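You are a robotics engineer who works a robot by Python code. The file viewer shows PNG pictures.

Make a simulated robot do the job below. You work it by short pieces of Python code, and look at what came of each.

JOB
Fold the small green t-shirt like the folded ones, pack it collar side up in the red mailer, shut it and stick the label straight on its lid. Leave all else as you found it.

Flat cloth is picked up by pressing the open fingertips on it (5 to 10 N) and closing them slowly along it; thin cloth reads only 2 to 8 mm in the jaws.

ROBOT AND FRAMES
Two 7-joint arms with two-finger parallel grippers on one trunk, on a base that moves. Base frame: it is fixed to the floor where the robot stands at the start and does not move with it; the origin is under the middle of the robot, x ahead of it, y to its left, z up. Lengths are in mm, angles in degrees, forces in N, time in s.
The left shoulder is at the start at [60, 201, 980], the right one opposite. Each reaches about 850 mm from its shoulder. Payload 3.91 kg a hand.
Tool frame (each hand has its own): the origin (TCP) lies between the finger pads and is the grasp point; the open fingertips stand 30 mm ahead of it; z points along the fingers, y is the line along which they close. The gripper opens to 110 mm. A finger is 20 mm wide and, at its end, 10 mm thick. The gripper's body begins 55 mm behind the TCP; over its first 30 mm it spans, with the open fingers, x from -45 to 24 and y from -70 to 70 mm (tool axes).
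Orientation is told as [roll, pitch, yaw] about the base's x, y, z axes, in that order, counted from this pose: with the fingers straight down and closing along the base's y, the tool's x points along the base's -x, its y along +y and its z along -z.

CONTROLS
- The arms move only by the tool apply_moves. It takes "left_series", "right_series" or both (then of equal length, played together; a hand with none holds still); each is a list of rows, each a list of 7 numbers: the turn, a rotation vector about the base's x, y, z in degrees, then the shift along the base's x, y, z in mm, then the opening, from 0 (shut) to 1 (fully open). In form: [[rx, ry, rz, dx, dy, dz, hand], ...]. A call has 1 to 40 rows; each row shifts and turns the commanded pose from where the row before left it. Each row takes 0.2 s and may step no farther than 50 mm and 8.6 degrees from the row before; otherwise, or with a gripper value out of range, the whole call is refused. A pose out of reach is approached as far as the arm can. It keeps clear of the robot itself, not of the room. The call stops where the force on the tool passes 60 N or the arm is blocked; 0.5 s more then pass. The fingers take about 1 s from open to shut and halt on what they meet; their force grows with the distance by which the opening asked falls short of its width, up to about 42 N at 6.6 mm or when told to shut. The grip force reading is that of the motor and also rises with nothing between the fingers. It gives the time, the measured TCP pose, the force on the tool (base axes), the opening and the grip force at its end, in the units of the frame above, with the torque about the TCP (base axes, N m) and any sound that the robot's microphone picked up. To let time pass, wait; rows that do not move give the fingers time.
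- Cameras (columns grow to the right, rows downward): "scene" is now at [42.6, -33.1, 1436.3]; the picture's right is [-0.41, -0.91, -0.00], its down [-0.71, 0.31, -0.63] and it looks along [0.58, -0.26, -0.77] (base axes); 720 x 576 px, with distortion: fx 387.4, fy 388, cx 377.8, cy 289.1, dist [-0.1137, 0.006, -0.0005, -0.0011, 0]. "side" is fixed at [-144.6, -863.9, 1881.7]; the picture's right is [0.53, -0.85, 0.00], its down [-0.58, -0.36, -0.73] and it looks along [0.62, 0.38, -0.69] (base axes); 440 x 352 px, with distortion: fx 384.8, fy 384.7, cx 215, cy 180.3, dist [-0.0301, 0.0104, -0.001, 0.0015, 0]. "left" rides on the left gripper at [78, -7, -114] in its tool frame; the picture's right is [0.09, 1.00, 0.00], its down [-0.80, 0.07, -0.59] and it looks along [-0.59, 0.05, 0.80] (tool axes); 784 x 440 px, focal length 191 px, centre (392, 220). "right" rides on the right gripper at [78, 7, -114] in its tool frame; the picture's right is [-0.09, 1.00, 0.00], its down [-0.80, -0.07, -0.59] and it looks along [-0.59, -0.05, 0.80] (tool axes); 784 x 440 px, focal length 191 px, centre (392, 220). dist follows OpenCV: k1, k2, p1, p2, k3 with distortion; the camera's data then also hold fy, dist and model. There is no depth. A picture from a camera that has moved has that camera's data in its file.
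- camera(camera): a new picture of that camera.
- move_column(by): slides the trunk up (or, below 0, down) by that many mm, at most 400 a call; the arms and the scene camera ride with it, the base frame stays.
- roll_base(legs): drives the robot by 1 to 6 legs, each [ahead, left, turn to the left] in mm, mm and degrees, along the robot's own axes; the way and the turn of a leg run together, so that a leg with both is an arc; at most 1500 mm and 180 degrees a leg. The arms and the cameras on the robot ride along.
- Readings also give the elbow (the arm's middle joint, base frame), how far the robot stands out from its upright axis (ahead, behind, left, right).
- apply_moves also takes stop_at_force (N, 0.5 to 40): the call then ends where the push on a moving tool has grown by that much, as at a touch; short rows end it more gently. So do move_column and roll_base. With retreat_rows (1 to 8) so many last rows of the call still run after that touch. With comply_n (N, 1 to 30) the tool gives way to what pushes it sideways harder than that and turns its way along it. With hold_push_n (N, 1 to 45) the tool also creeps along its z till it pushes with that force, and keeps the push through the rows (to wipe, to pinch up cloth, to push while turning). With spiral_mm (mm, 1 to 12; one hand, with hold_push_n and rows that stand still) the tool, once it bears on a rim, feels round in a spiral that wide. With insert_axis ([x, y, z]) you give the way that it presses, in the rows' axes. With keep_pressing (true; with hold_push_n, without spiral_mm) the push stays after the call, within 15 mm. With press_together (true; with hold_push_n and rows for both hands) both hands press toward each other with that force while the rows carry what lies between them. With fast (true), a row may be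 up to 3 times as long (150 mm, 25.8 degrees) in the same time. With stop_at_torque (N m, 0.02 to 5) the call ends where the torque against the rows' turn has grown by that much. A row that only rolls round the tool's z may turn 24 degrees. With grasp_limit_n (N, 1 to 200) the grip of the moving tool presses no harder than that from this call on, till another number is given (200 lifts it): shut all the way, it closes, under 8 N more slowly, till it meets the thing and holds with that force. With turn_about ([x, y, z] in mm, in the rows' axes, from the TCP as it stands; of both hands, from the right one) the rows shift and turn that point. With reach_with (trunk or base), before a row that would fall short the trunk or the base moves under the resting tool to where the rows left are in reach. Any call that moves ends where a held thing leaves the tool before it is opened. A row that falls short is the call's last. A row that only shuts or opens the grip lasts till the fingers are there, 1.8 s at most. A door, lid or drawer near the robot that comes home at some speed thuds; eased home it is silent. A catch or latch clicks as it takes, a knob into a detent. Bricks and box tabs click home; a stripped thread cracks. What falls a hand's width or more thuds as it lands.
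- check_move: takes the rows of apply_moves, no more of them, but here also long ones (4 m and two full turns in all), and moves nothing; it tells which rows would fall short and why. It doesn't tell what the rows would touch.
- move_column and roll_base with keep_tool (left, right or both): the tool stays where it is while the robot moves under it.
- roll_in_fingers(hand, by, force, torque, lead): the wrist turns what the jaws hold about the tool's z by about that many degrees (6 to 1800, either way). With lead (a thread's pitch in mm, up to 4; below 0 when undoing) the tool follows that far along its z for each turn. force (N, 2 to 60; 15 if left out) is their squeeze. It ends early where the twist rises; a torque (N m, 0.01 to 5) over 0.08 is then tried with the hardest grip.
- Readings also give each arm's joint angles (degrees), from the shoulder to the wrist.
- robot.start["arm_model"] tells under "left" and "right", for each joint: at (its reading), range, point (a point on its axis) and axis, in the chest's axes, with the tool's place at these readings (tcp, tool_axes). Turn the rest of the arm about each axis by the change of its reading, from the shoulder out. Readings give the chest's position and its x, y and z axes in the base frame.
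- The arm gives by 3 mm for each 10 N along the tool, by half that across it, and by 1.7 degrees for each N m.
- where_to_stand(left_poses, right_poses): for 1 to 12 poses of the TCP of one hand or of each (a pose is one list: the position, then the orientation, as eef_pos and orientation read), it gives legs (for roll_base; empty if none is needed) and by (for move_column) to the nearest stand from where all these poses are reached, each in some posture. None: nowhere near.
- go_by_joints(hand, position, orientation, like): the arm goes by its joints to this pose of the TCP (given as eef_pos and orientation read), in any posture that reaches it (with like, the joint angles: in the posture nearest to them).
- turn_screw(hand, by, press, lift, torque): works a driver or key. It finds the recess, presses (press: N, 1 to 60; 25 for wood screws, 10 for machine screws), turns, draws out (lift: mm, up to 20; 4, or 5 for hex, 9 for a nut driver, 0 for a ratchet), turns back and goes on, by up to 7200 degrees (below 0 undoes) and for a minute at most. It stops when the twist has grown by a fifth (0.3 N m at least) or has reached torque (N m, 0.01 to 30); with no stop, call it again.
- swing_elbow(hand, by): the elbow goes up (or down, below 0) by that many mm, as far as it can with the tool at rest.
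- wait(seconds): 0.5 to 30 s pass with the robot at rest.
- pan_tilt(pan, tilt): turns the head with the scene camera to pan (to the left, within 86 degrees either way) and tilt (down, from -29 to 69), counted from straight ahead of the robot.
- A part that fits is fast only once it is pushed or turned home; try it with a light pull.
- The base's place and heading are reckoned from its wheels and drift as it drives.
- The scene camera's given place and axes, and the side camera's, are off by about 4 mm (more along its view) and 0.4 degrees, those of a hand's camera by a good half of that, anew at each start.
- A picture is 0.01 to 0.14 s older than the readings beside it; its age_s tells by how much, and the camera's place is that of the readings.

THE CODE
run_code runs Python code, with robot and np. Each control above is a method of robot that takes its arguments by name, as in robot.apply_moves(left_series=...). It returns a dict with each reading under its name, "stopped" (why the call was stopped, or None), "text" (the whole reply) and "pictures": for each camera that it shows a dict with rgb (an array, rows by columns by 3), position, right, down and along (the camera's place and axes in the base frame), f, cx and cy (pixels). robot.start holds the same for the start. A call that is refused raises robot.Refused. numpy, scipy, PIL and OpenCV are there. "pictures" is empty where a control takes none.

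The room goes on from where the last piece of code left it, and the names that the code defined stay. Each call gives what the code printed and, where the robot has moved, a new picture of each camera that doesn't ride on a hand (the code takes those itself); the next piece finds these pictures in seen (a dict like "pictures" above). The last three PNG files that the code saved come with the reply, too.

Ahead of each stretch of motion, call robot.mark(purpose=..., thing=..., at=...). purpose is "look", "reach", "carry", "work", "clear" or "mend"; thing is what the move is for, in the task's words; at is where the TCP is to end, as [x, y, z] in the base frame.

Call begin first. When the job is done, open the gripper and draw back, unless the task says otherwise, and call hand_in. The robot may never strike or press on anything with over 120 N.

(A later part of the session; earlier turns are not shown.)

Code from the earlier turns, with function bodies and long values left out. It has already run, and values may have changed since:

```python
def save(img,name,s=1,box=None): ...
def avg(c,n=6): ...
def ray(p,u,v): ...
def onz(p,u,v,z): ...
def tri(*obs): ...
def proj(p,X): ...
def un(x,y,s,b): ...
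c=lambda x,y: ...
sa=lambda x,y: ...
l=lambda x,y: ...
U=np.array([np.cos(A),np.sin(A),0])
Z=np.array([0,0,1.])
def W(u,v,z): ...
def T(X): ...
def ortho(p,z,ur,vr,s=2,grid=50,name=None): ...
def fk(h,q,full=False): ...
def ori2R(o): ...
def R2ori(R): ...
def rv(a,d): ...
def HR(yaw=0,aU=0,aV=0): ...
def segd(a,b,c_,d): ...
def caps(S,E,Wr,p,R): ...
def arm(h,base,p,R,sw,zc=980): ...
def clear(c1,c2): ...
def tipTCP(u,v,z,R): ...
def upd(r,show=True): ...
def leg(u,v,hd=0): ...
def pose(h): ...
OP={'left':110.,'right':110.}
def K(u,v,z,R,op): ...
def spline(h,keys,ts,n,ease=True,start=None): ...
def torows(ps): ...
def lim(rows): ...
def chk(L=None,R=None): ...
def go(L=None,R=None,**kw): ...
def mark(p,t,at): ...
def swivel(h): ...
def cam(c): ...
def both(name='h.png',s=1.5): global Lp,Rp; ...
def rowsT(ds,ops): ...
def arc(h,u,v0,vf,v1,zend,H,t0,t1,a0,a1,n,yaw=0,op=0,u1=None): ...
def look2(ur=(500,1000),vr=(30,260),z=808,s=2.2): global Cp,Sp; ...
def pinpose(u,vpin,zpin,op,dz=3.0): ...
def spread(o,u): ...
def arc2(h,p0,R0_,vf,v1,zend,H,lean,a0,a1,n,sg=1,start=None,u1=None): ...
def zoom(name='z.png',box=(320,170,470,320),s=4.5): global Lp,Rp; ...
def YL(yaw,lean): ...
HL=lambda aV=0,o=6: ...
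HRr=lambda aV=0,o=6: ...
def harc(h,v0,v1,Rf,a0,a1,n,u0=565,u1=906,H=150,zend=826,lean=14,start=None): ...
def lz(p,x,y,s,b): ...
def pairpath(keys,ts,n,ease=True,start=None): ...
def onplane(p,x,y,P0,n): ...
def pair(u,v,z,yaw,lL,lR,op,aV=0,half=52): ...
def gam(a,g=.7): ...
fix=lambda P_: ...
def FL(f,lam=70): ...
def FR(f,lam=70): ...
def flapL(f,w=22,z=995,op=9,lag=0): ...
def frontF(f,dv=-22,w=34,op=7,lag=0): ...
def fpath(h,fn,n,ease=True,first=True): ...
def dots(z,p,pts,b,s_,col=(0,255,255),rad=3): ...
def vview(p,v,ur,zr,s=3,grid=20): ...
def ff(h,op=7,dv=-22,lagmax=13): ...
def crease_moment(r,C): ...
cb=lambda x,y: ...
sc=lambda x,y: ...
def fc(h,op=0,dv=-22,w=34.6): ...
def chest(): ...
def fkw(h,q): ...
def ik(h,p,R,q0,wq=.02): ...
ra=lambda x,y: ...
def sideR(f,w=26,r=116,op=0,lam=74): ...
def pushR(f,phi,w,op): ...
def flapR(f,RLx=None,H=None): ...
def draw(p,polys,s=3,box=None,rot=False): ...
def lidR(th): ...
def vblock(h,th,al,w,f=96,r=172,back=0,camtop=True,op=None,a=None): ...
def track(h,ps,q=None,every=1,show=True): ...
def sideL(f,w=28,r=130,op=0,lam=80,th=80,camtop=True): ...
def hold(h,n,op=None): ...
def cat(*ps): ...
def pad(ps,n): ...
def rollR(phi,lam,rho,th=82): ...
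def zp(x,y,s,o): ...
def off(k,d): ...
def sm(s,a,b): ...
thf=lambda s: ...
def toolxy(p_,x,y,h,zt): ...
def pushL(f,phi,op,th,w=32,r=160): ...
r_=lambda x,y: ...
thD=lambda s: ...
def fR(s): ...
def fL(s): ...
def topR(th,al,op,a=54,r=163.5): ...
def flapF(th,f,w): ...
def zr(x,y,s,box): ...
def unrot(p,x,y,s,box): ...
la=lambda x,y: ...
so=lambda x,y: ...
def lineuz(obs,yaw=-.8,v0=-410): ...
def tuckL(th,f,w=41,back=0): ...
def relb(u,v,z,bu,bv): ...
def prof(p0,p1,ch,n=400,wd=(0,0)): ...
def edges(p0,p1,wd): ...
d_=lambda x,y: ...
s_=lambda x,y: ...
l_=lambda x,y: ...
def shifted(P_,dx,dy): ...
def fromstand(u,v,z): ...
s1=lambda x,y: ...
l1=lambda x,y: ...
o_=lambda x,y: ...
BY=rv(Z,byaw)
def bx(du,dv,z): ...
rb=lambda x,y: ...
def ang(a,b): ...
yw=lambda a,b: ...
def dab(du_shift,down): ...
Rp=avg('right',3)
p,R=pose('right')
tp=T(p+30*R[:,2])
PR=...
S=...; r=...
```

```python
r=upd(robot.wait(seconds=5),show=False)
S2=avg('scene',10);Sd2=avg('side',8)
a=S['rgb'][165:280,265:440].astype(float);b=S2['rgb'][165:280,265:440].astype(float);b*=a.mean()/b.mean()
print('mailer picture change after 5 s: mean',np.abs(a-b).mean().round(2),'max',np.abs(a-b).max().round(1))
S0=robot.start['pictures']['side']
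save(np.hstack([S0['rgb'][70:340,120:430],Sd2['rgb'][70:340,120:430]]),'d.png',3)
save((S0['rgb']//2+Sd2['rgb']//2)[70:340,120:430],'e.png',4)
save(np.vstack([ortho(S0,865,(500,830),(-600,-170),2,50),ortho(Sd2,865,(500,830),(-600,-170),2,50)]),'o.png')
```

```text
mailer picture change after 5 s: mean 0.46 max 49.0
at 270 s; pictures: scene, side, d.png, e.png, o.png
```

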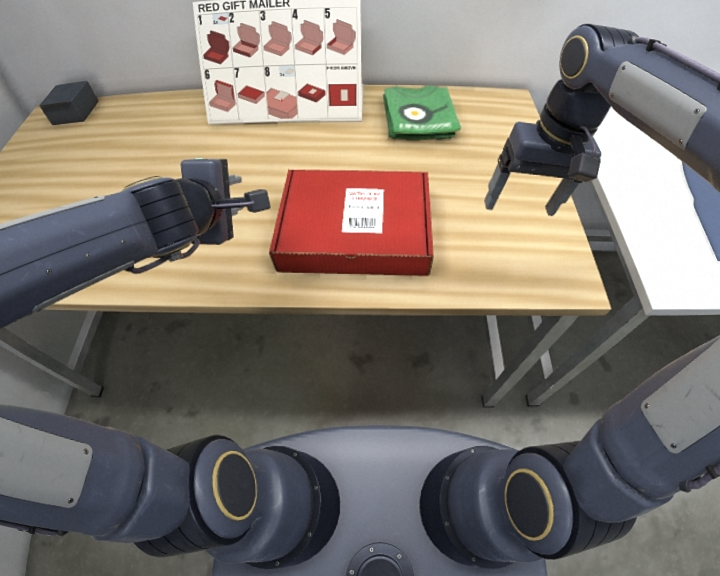

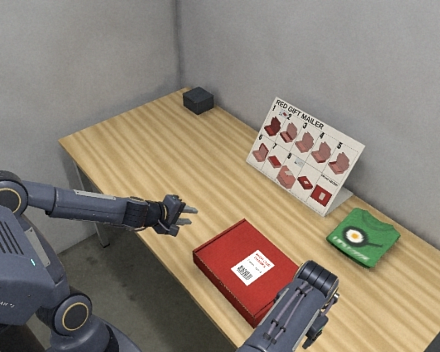

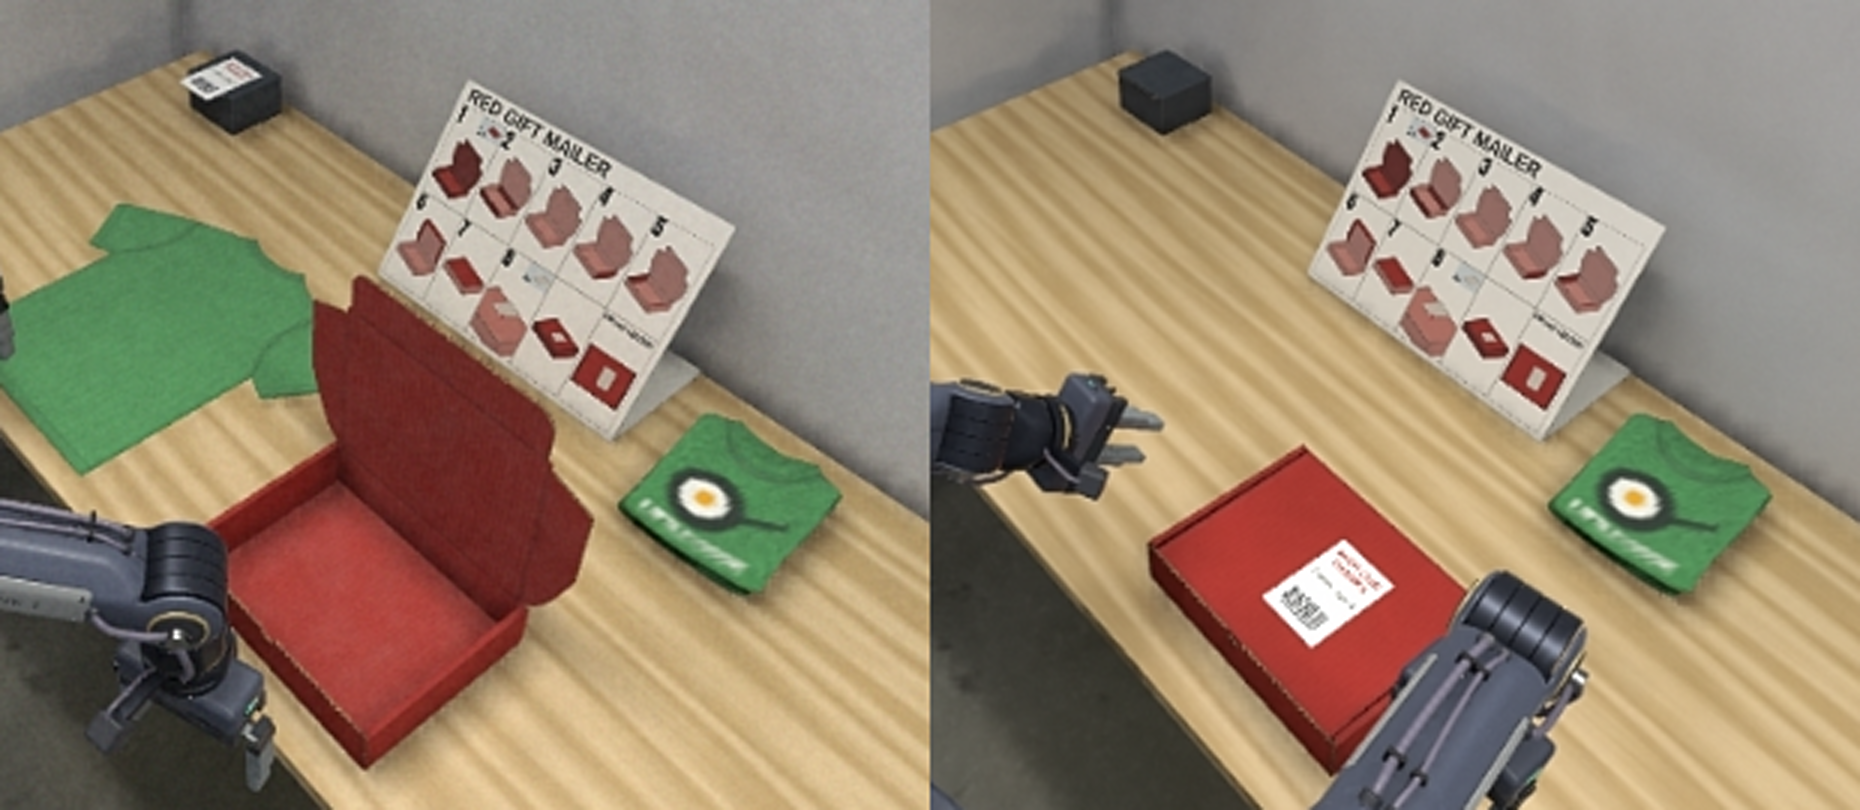

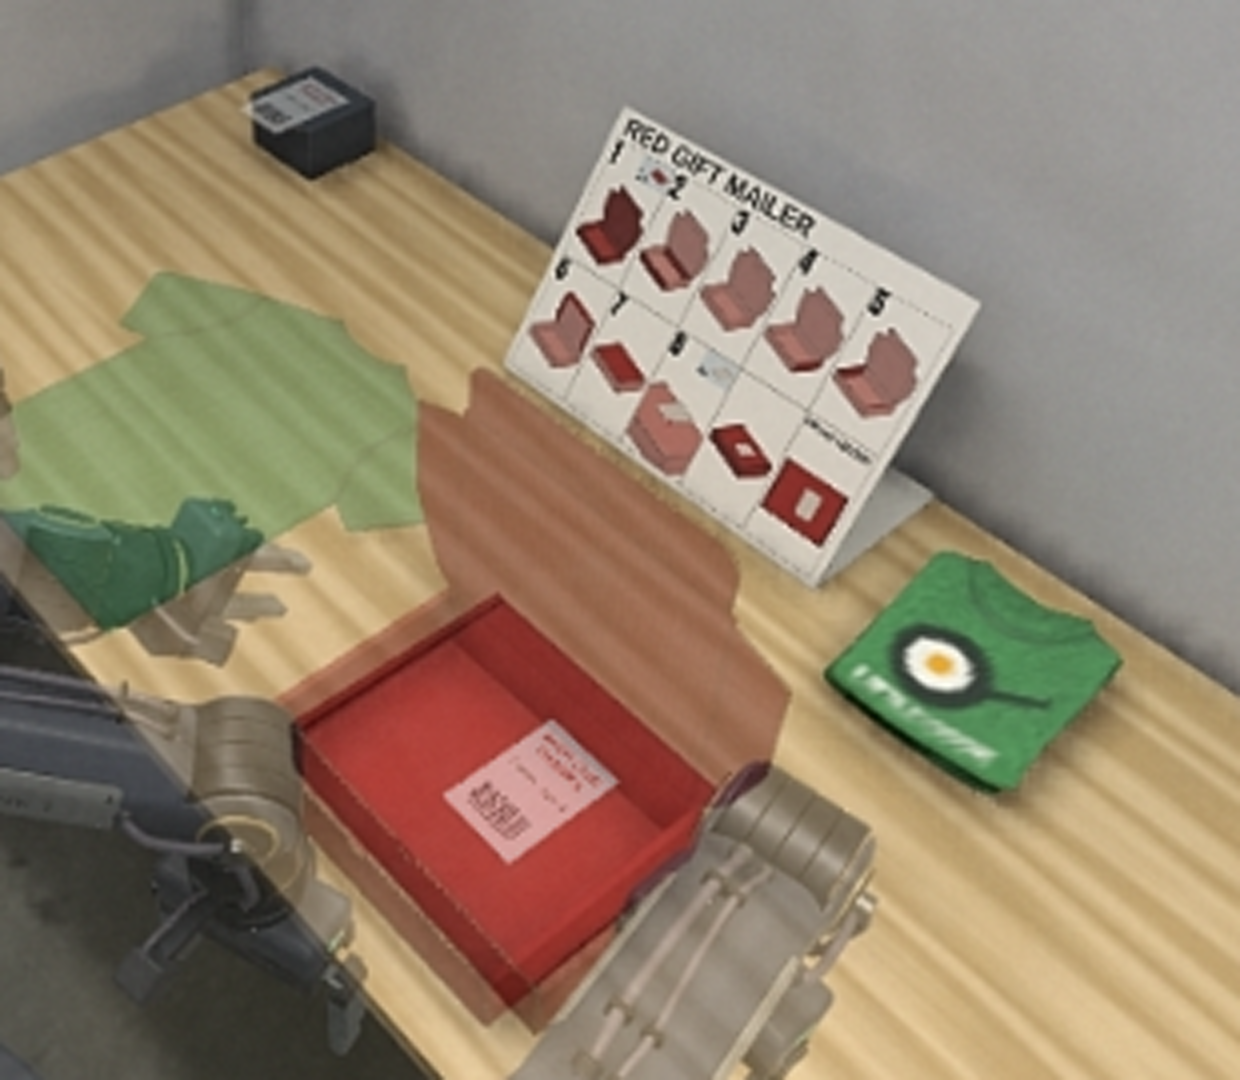

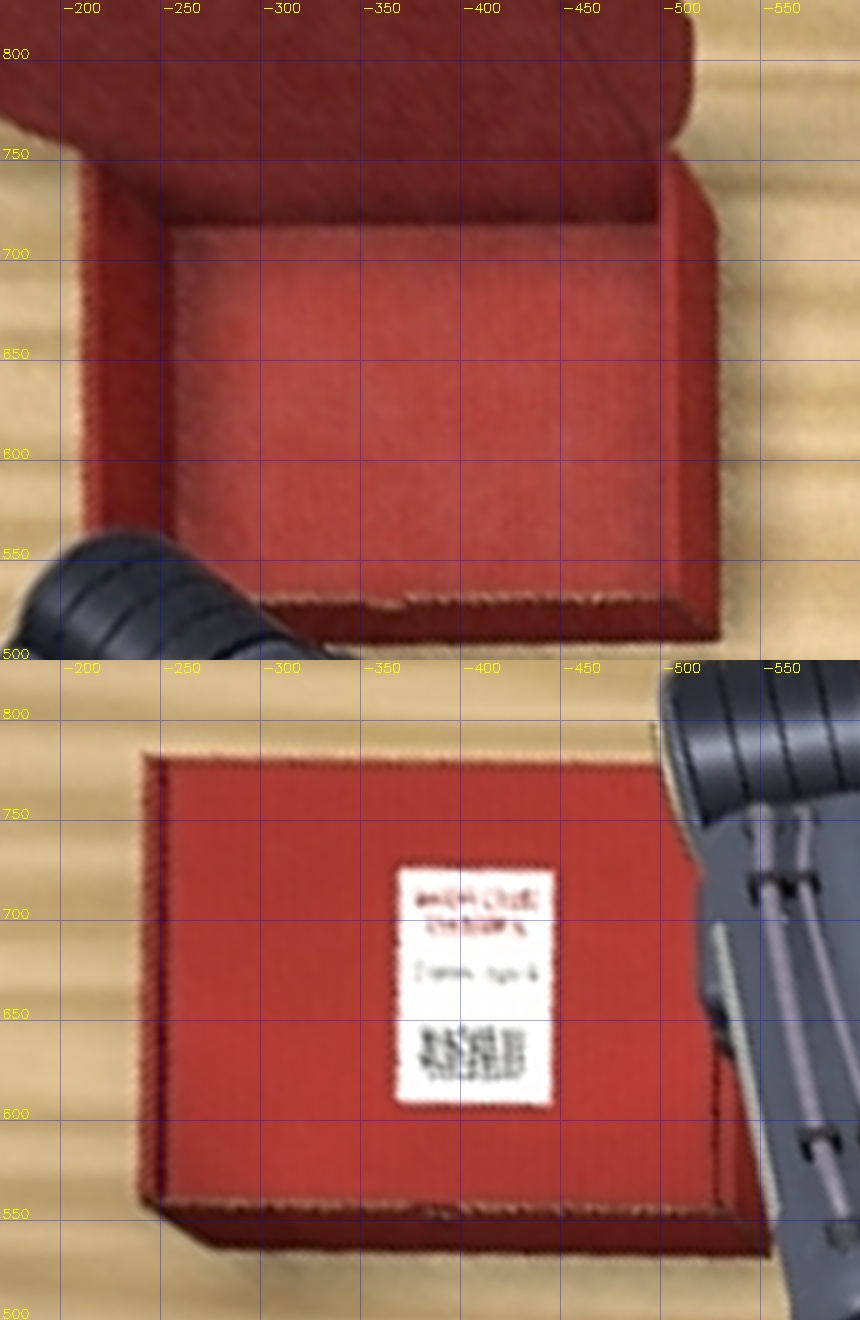

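```python
d=np.abs(a-b).max(2);ys,xs=np.where(d>15);print(len(ys),list(zip(xs+265,ys+165))[:30])
save(np.vstack([S['rgb'][235:280,265:440],S2['rgb'][235:280,265:440]]),'s.png',8)
Rp=avg('right',3);save(np.rot90(gam(Rp['rgb'],.8),2),'b.png',4,(120,170,380,330))
```

```text
8 [(np.int64(428), np.int64(178)), (np.int64(428), np.int64(183)), (np.int64(346), np.int64(189)), (np.int64(346), np.int64(190)), (np.int64(341), np.int64(229)), (np.int64(342), np.int64(229)), (np.int64(341), np.int64(230)), (np.int64(419), np.int64(255))]
at 270 s; pictures: s.png, b.png
```

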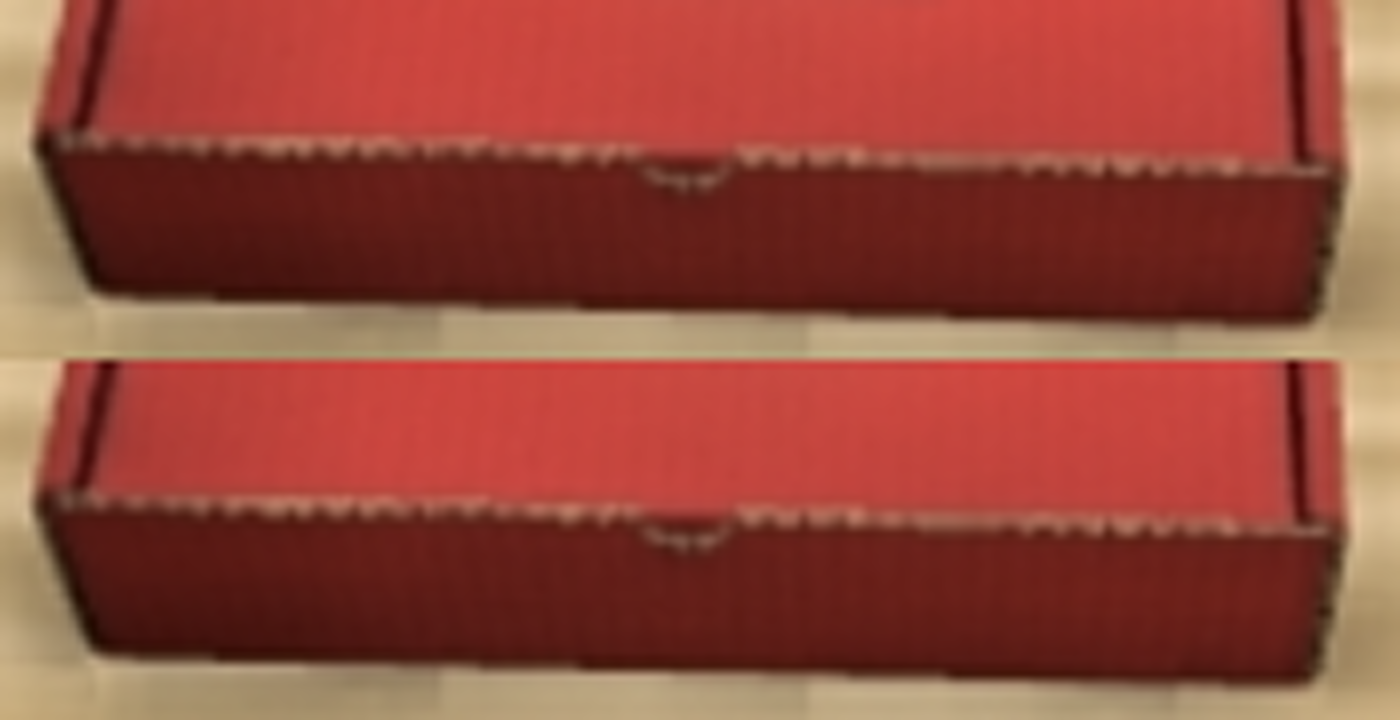

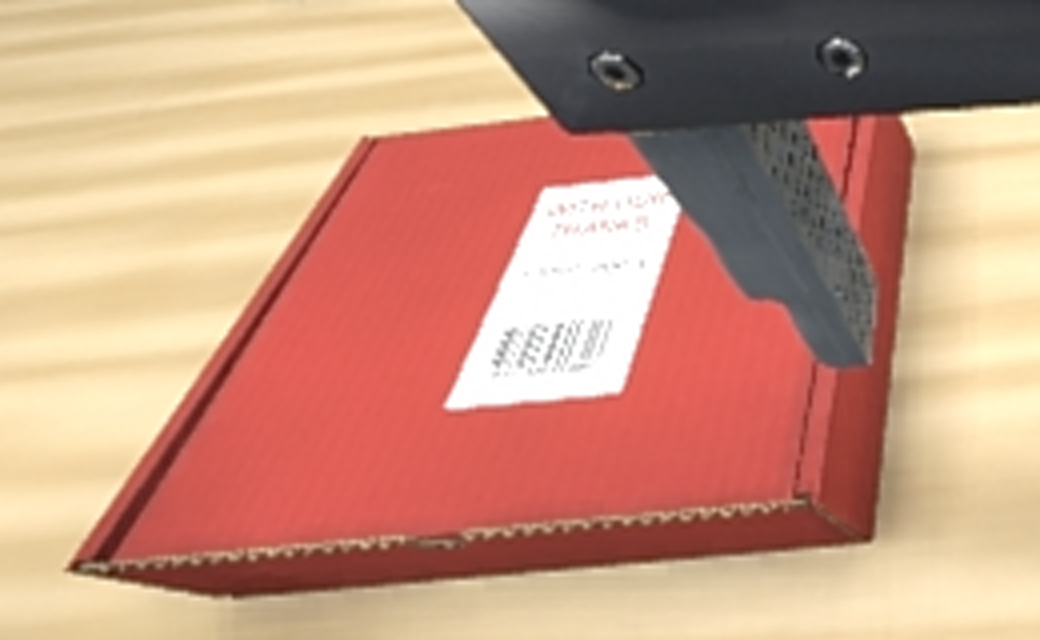

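Request:
hand_in()

```text
Handed in.
```

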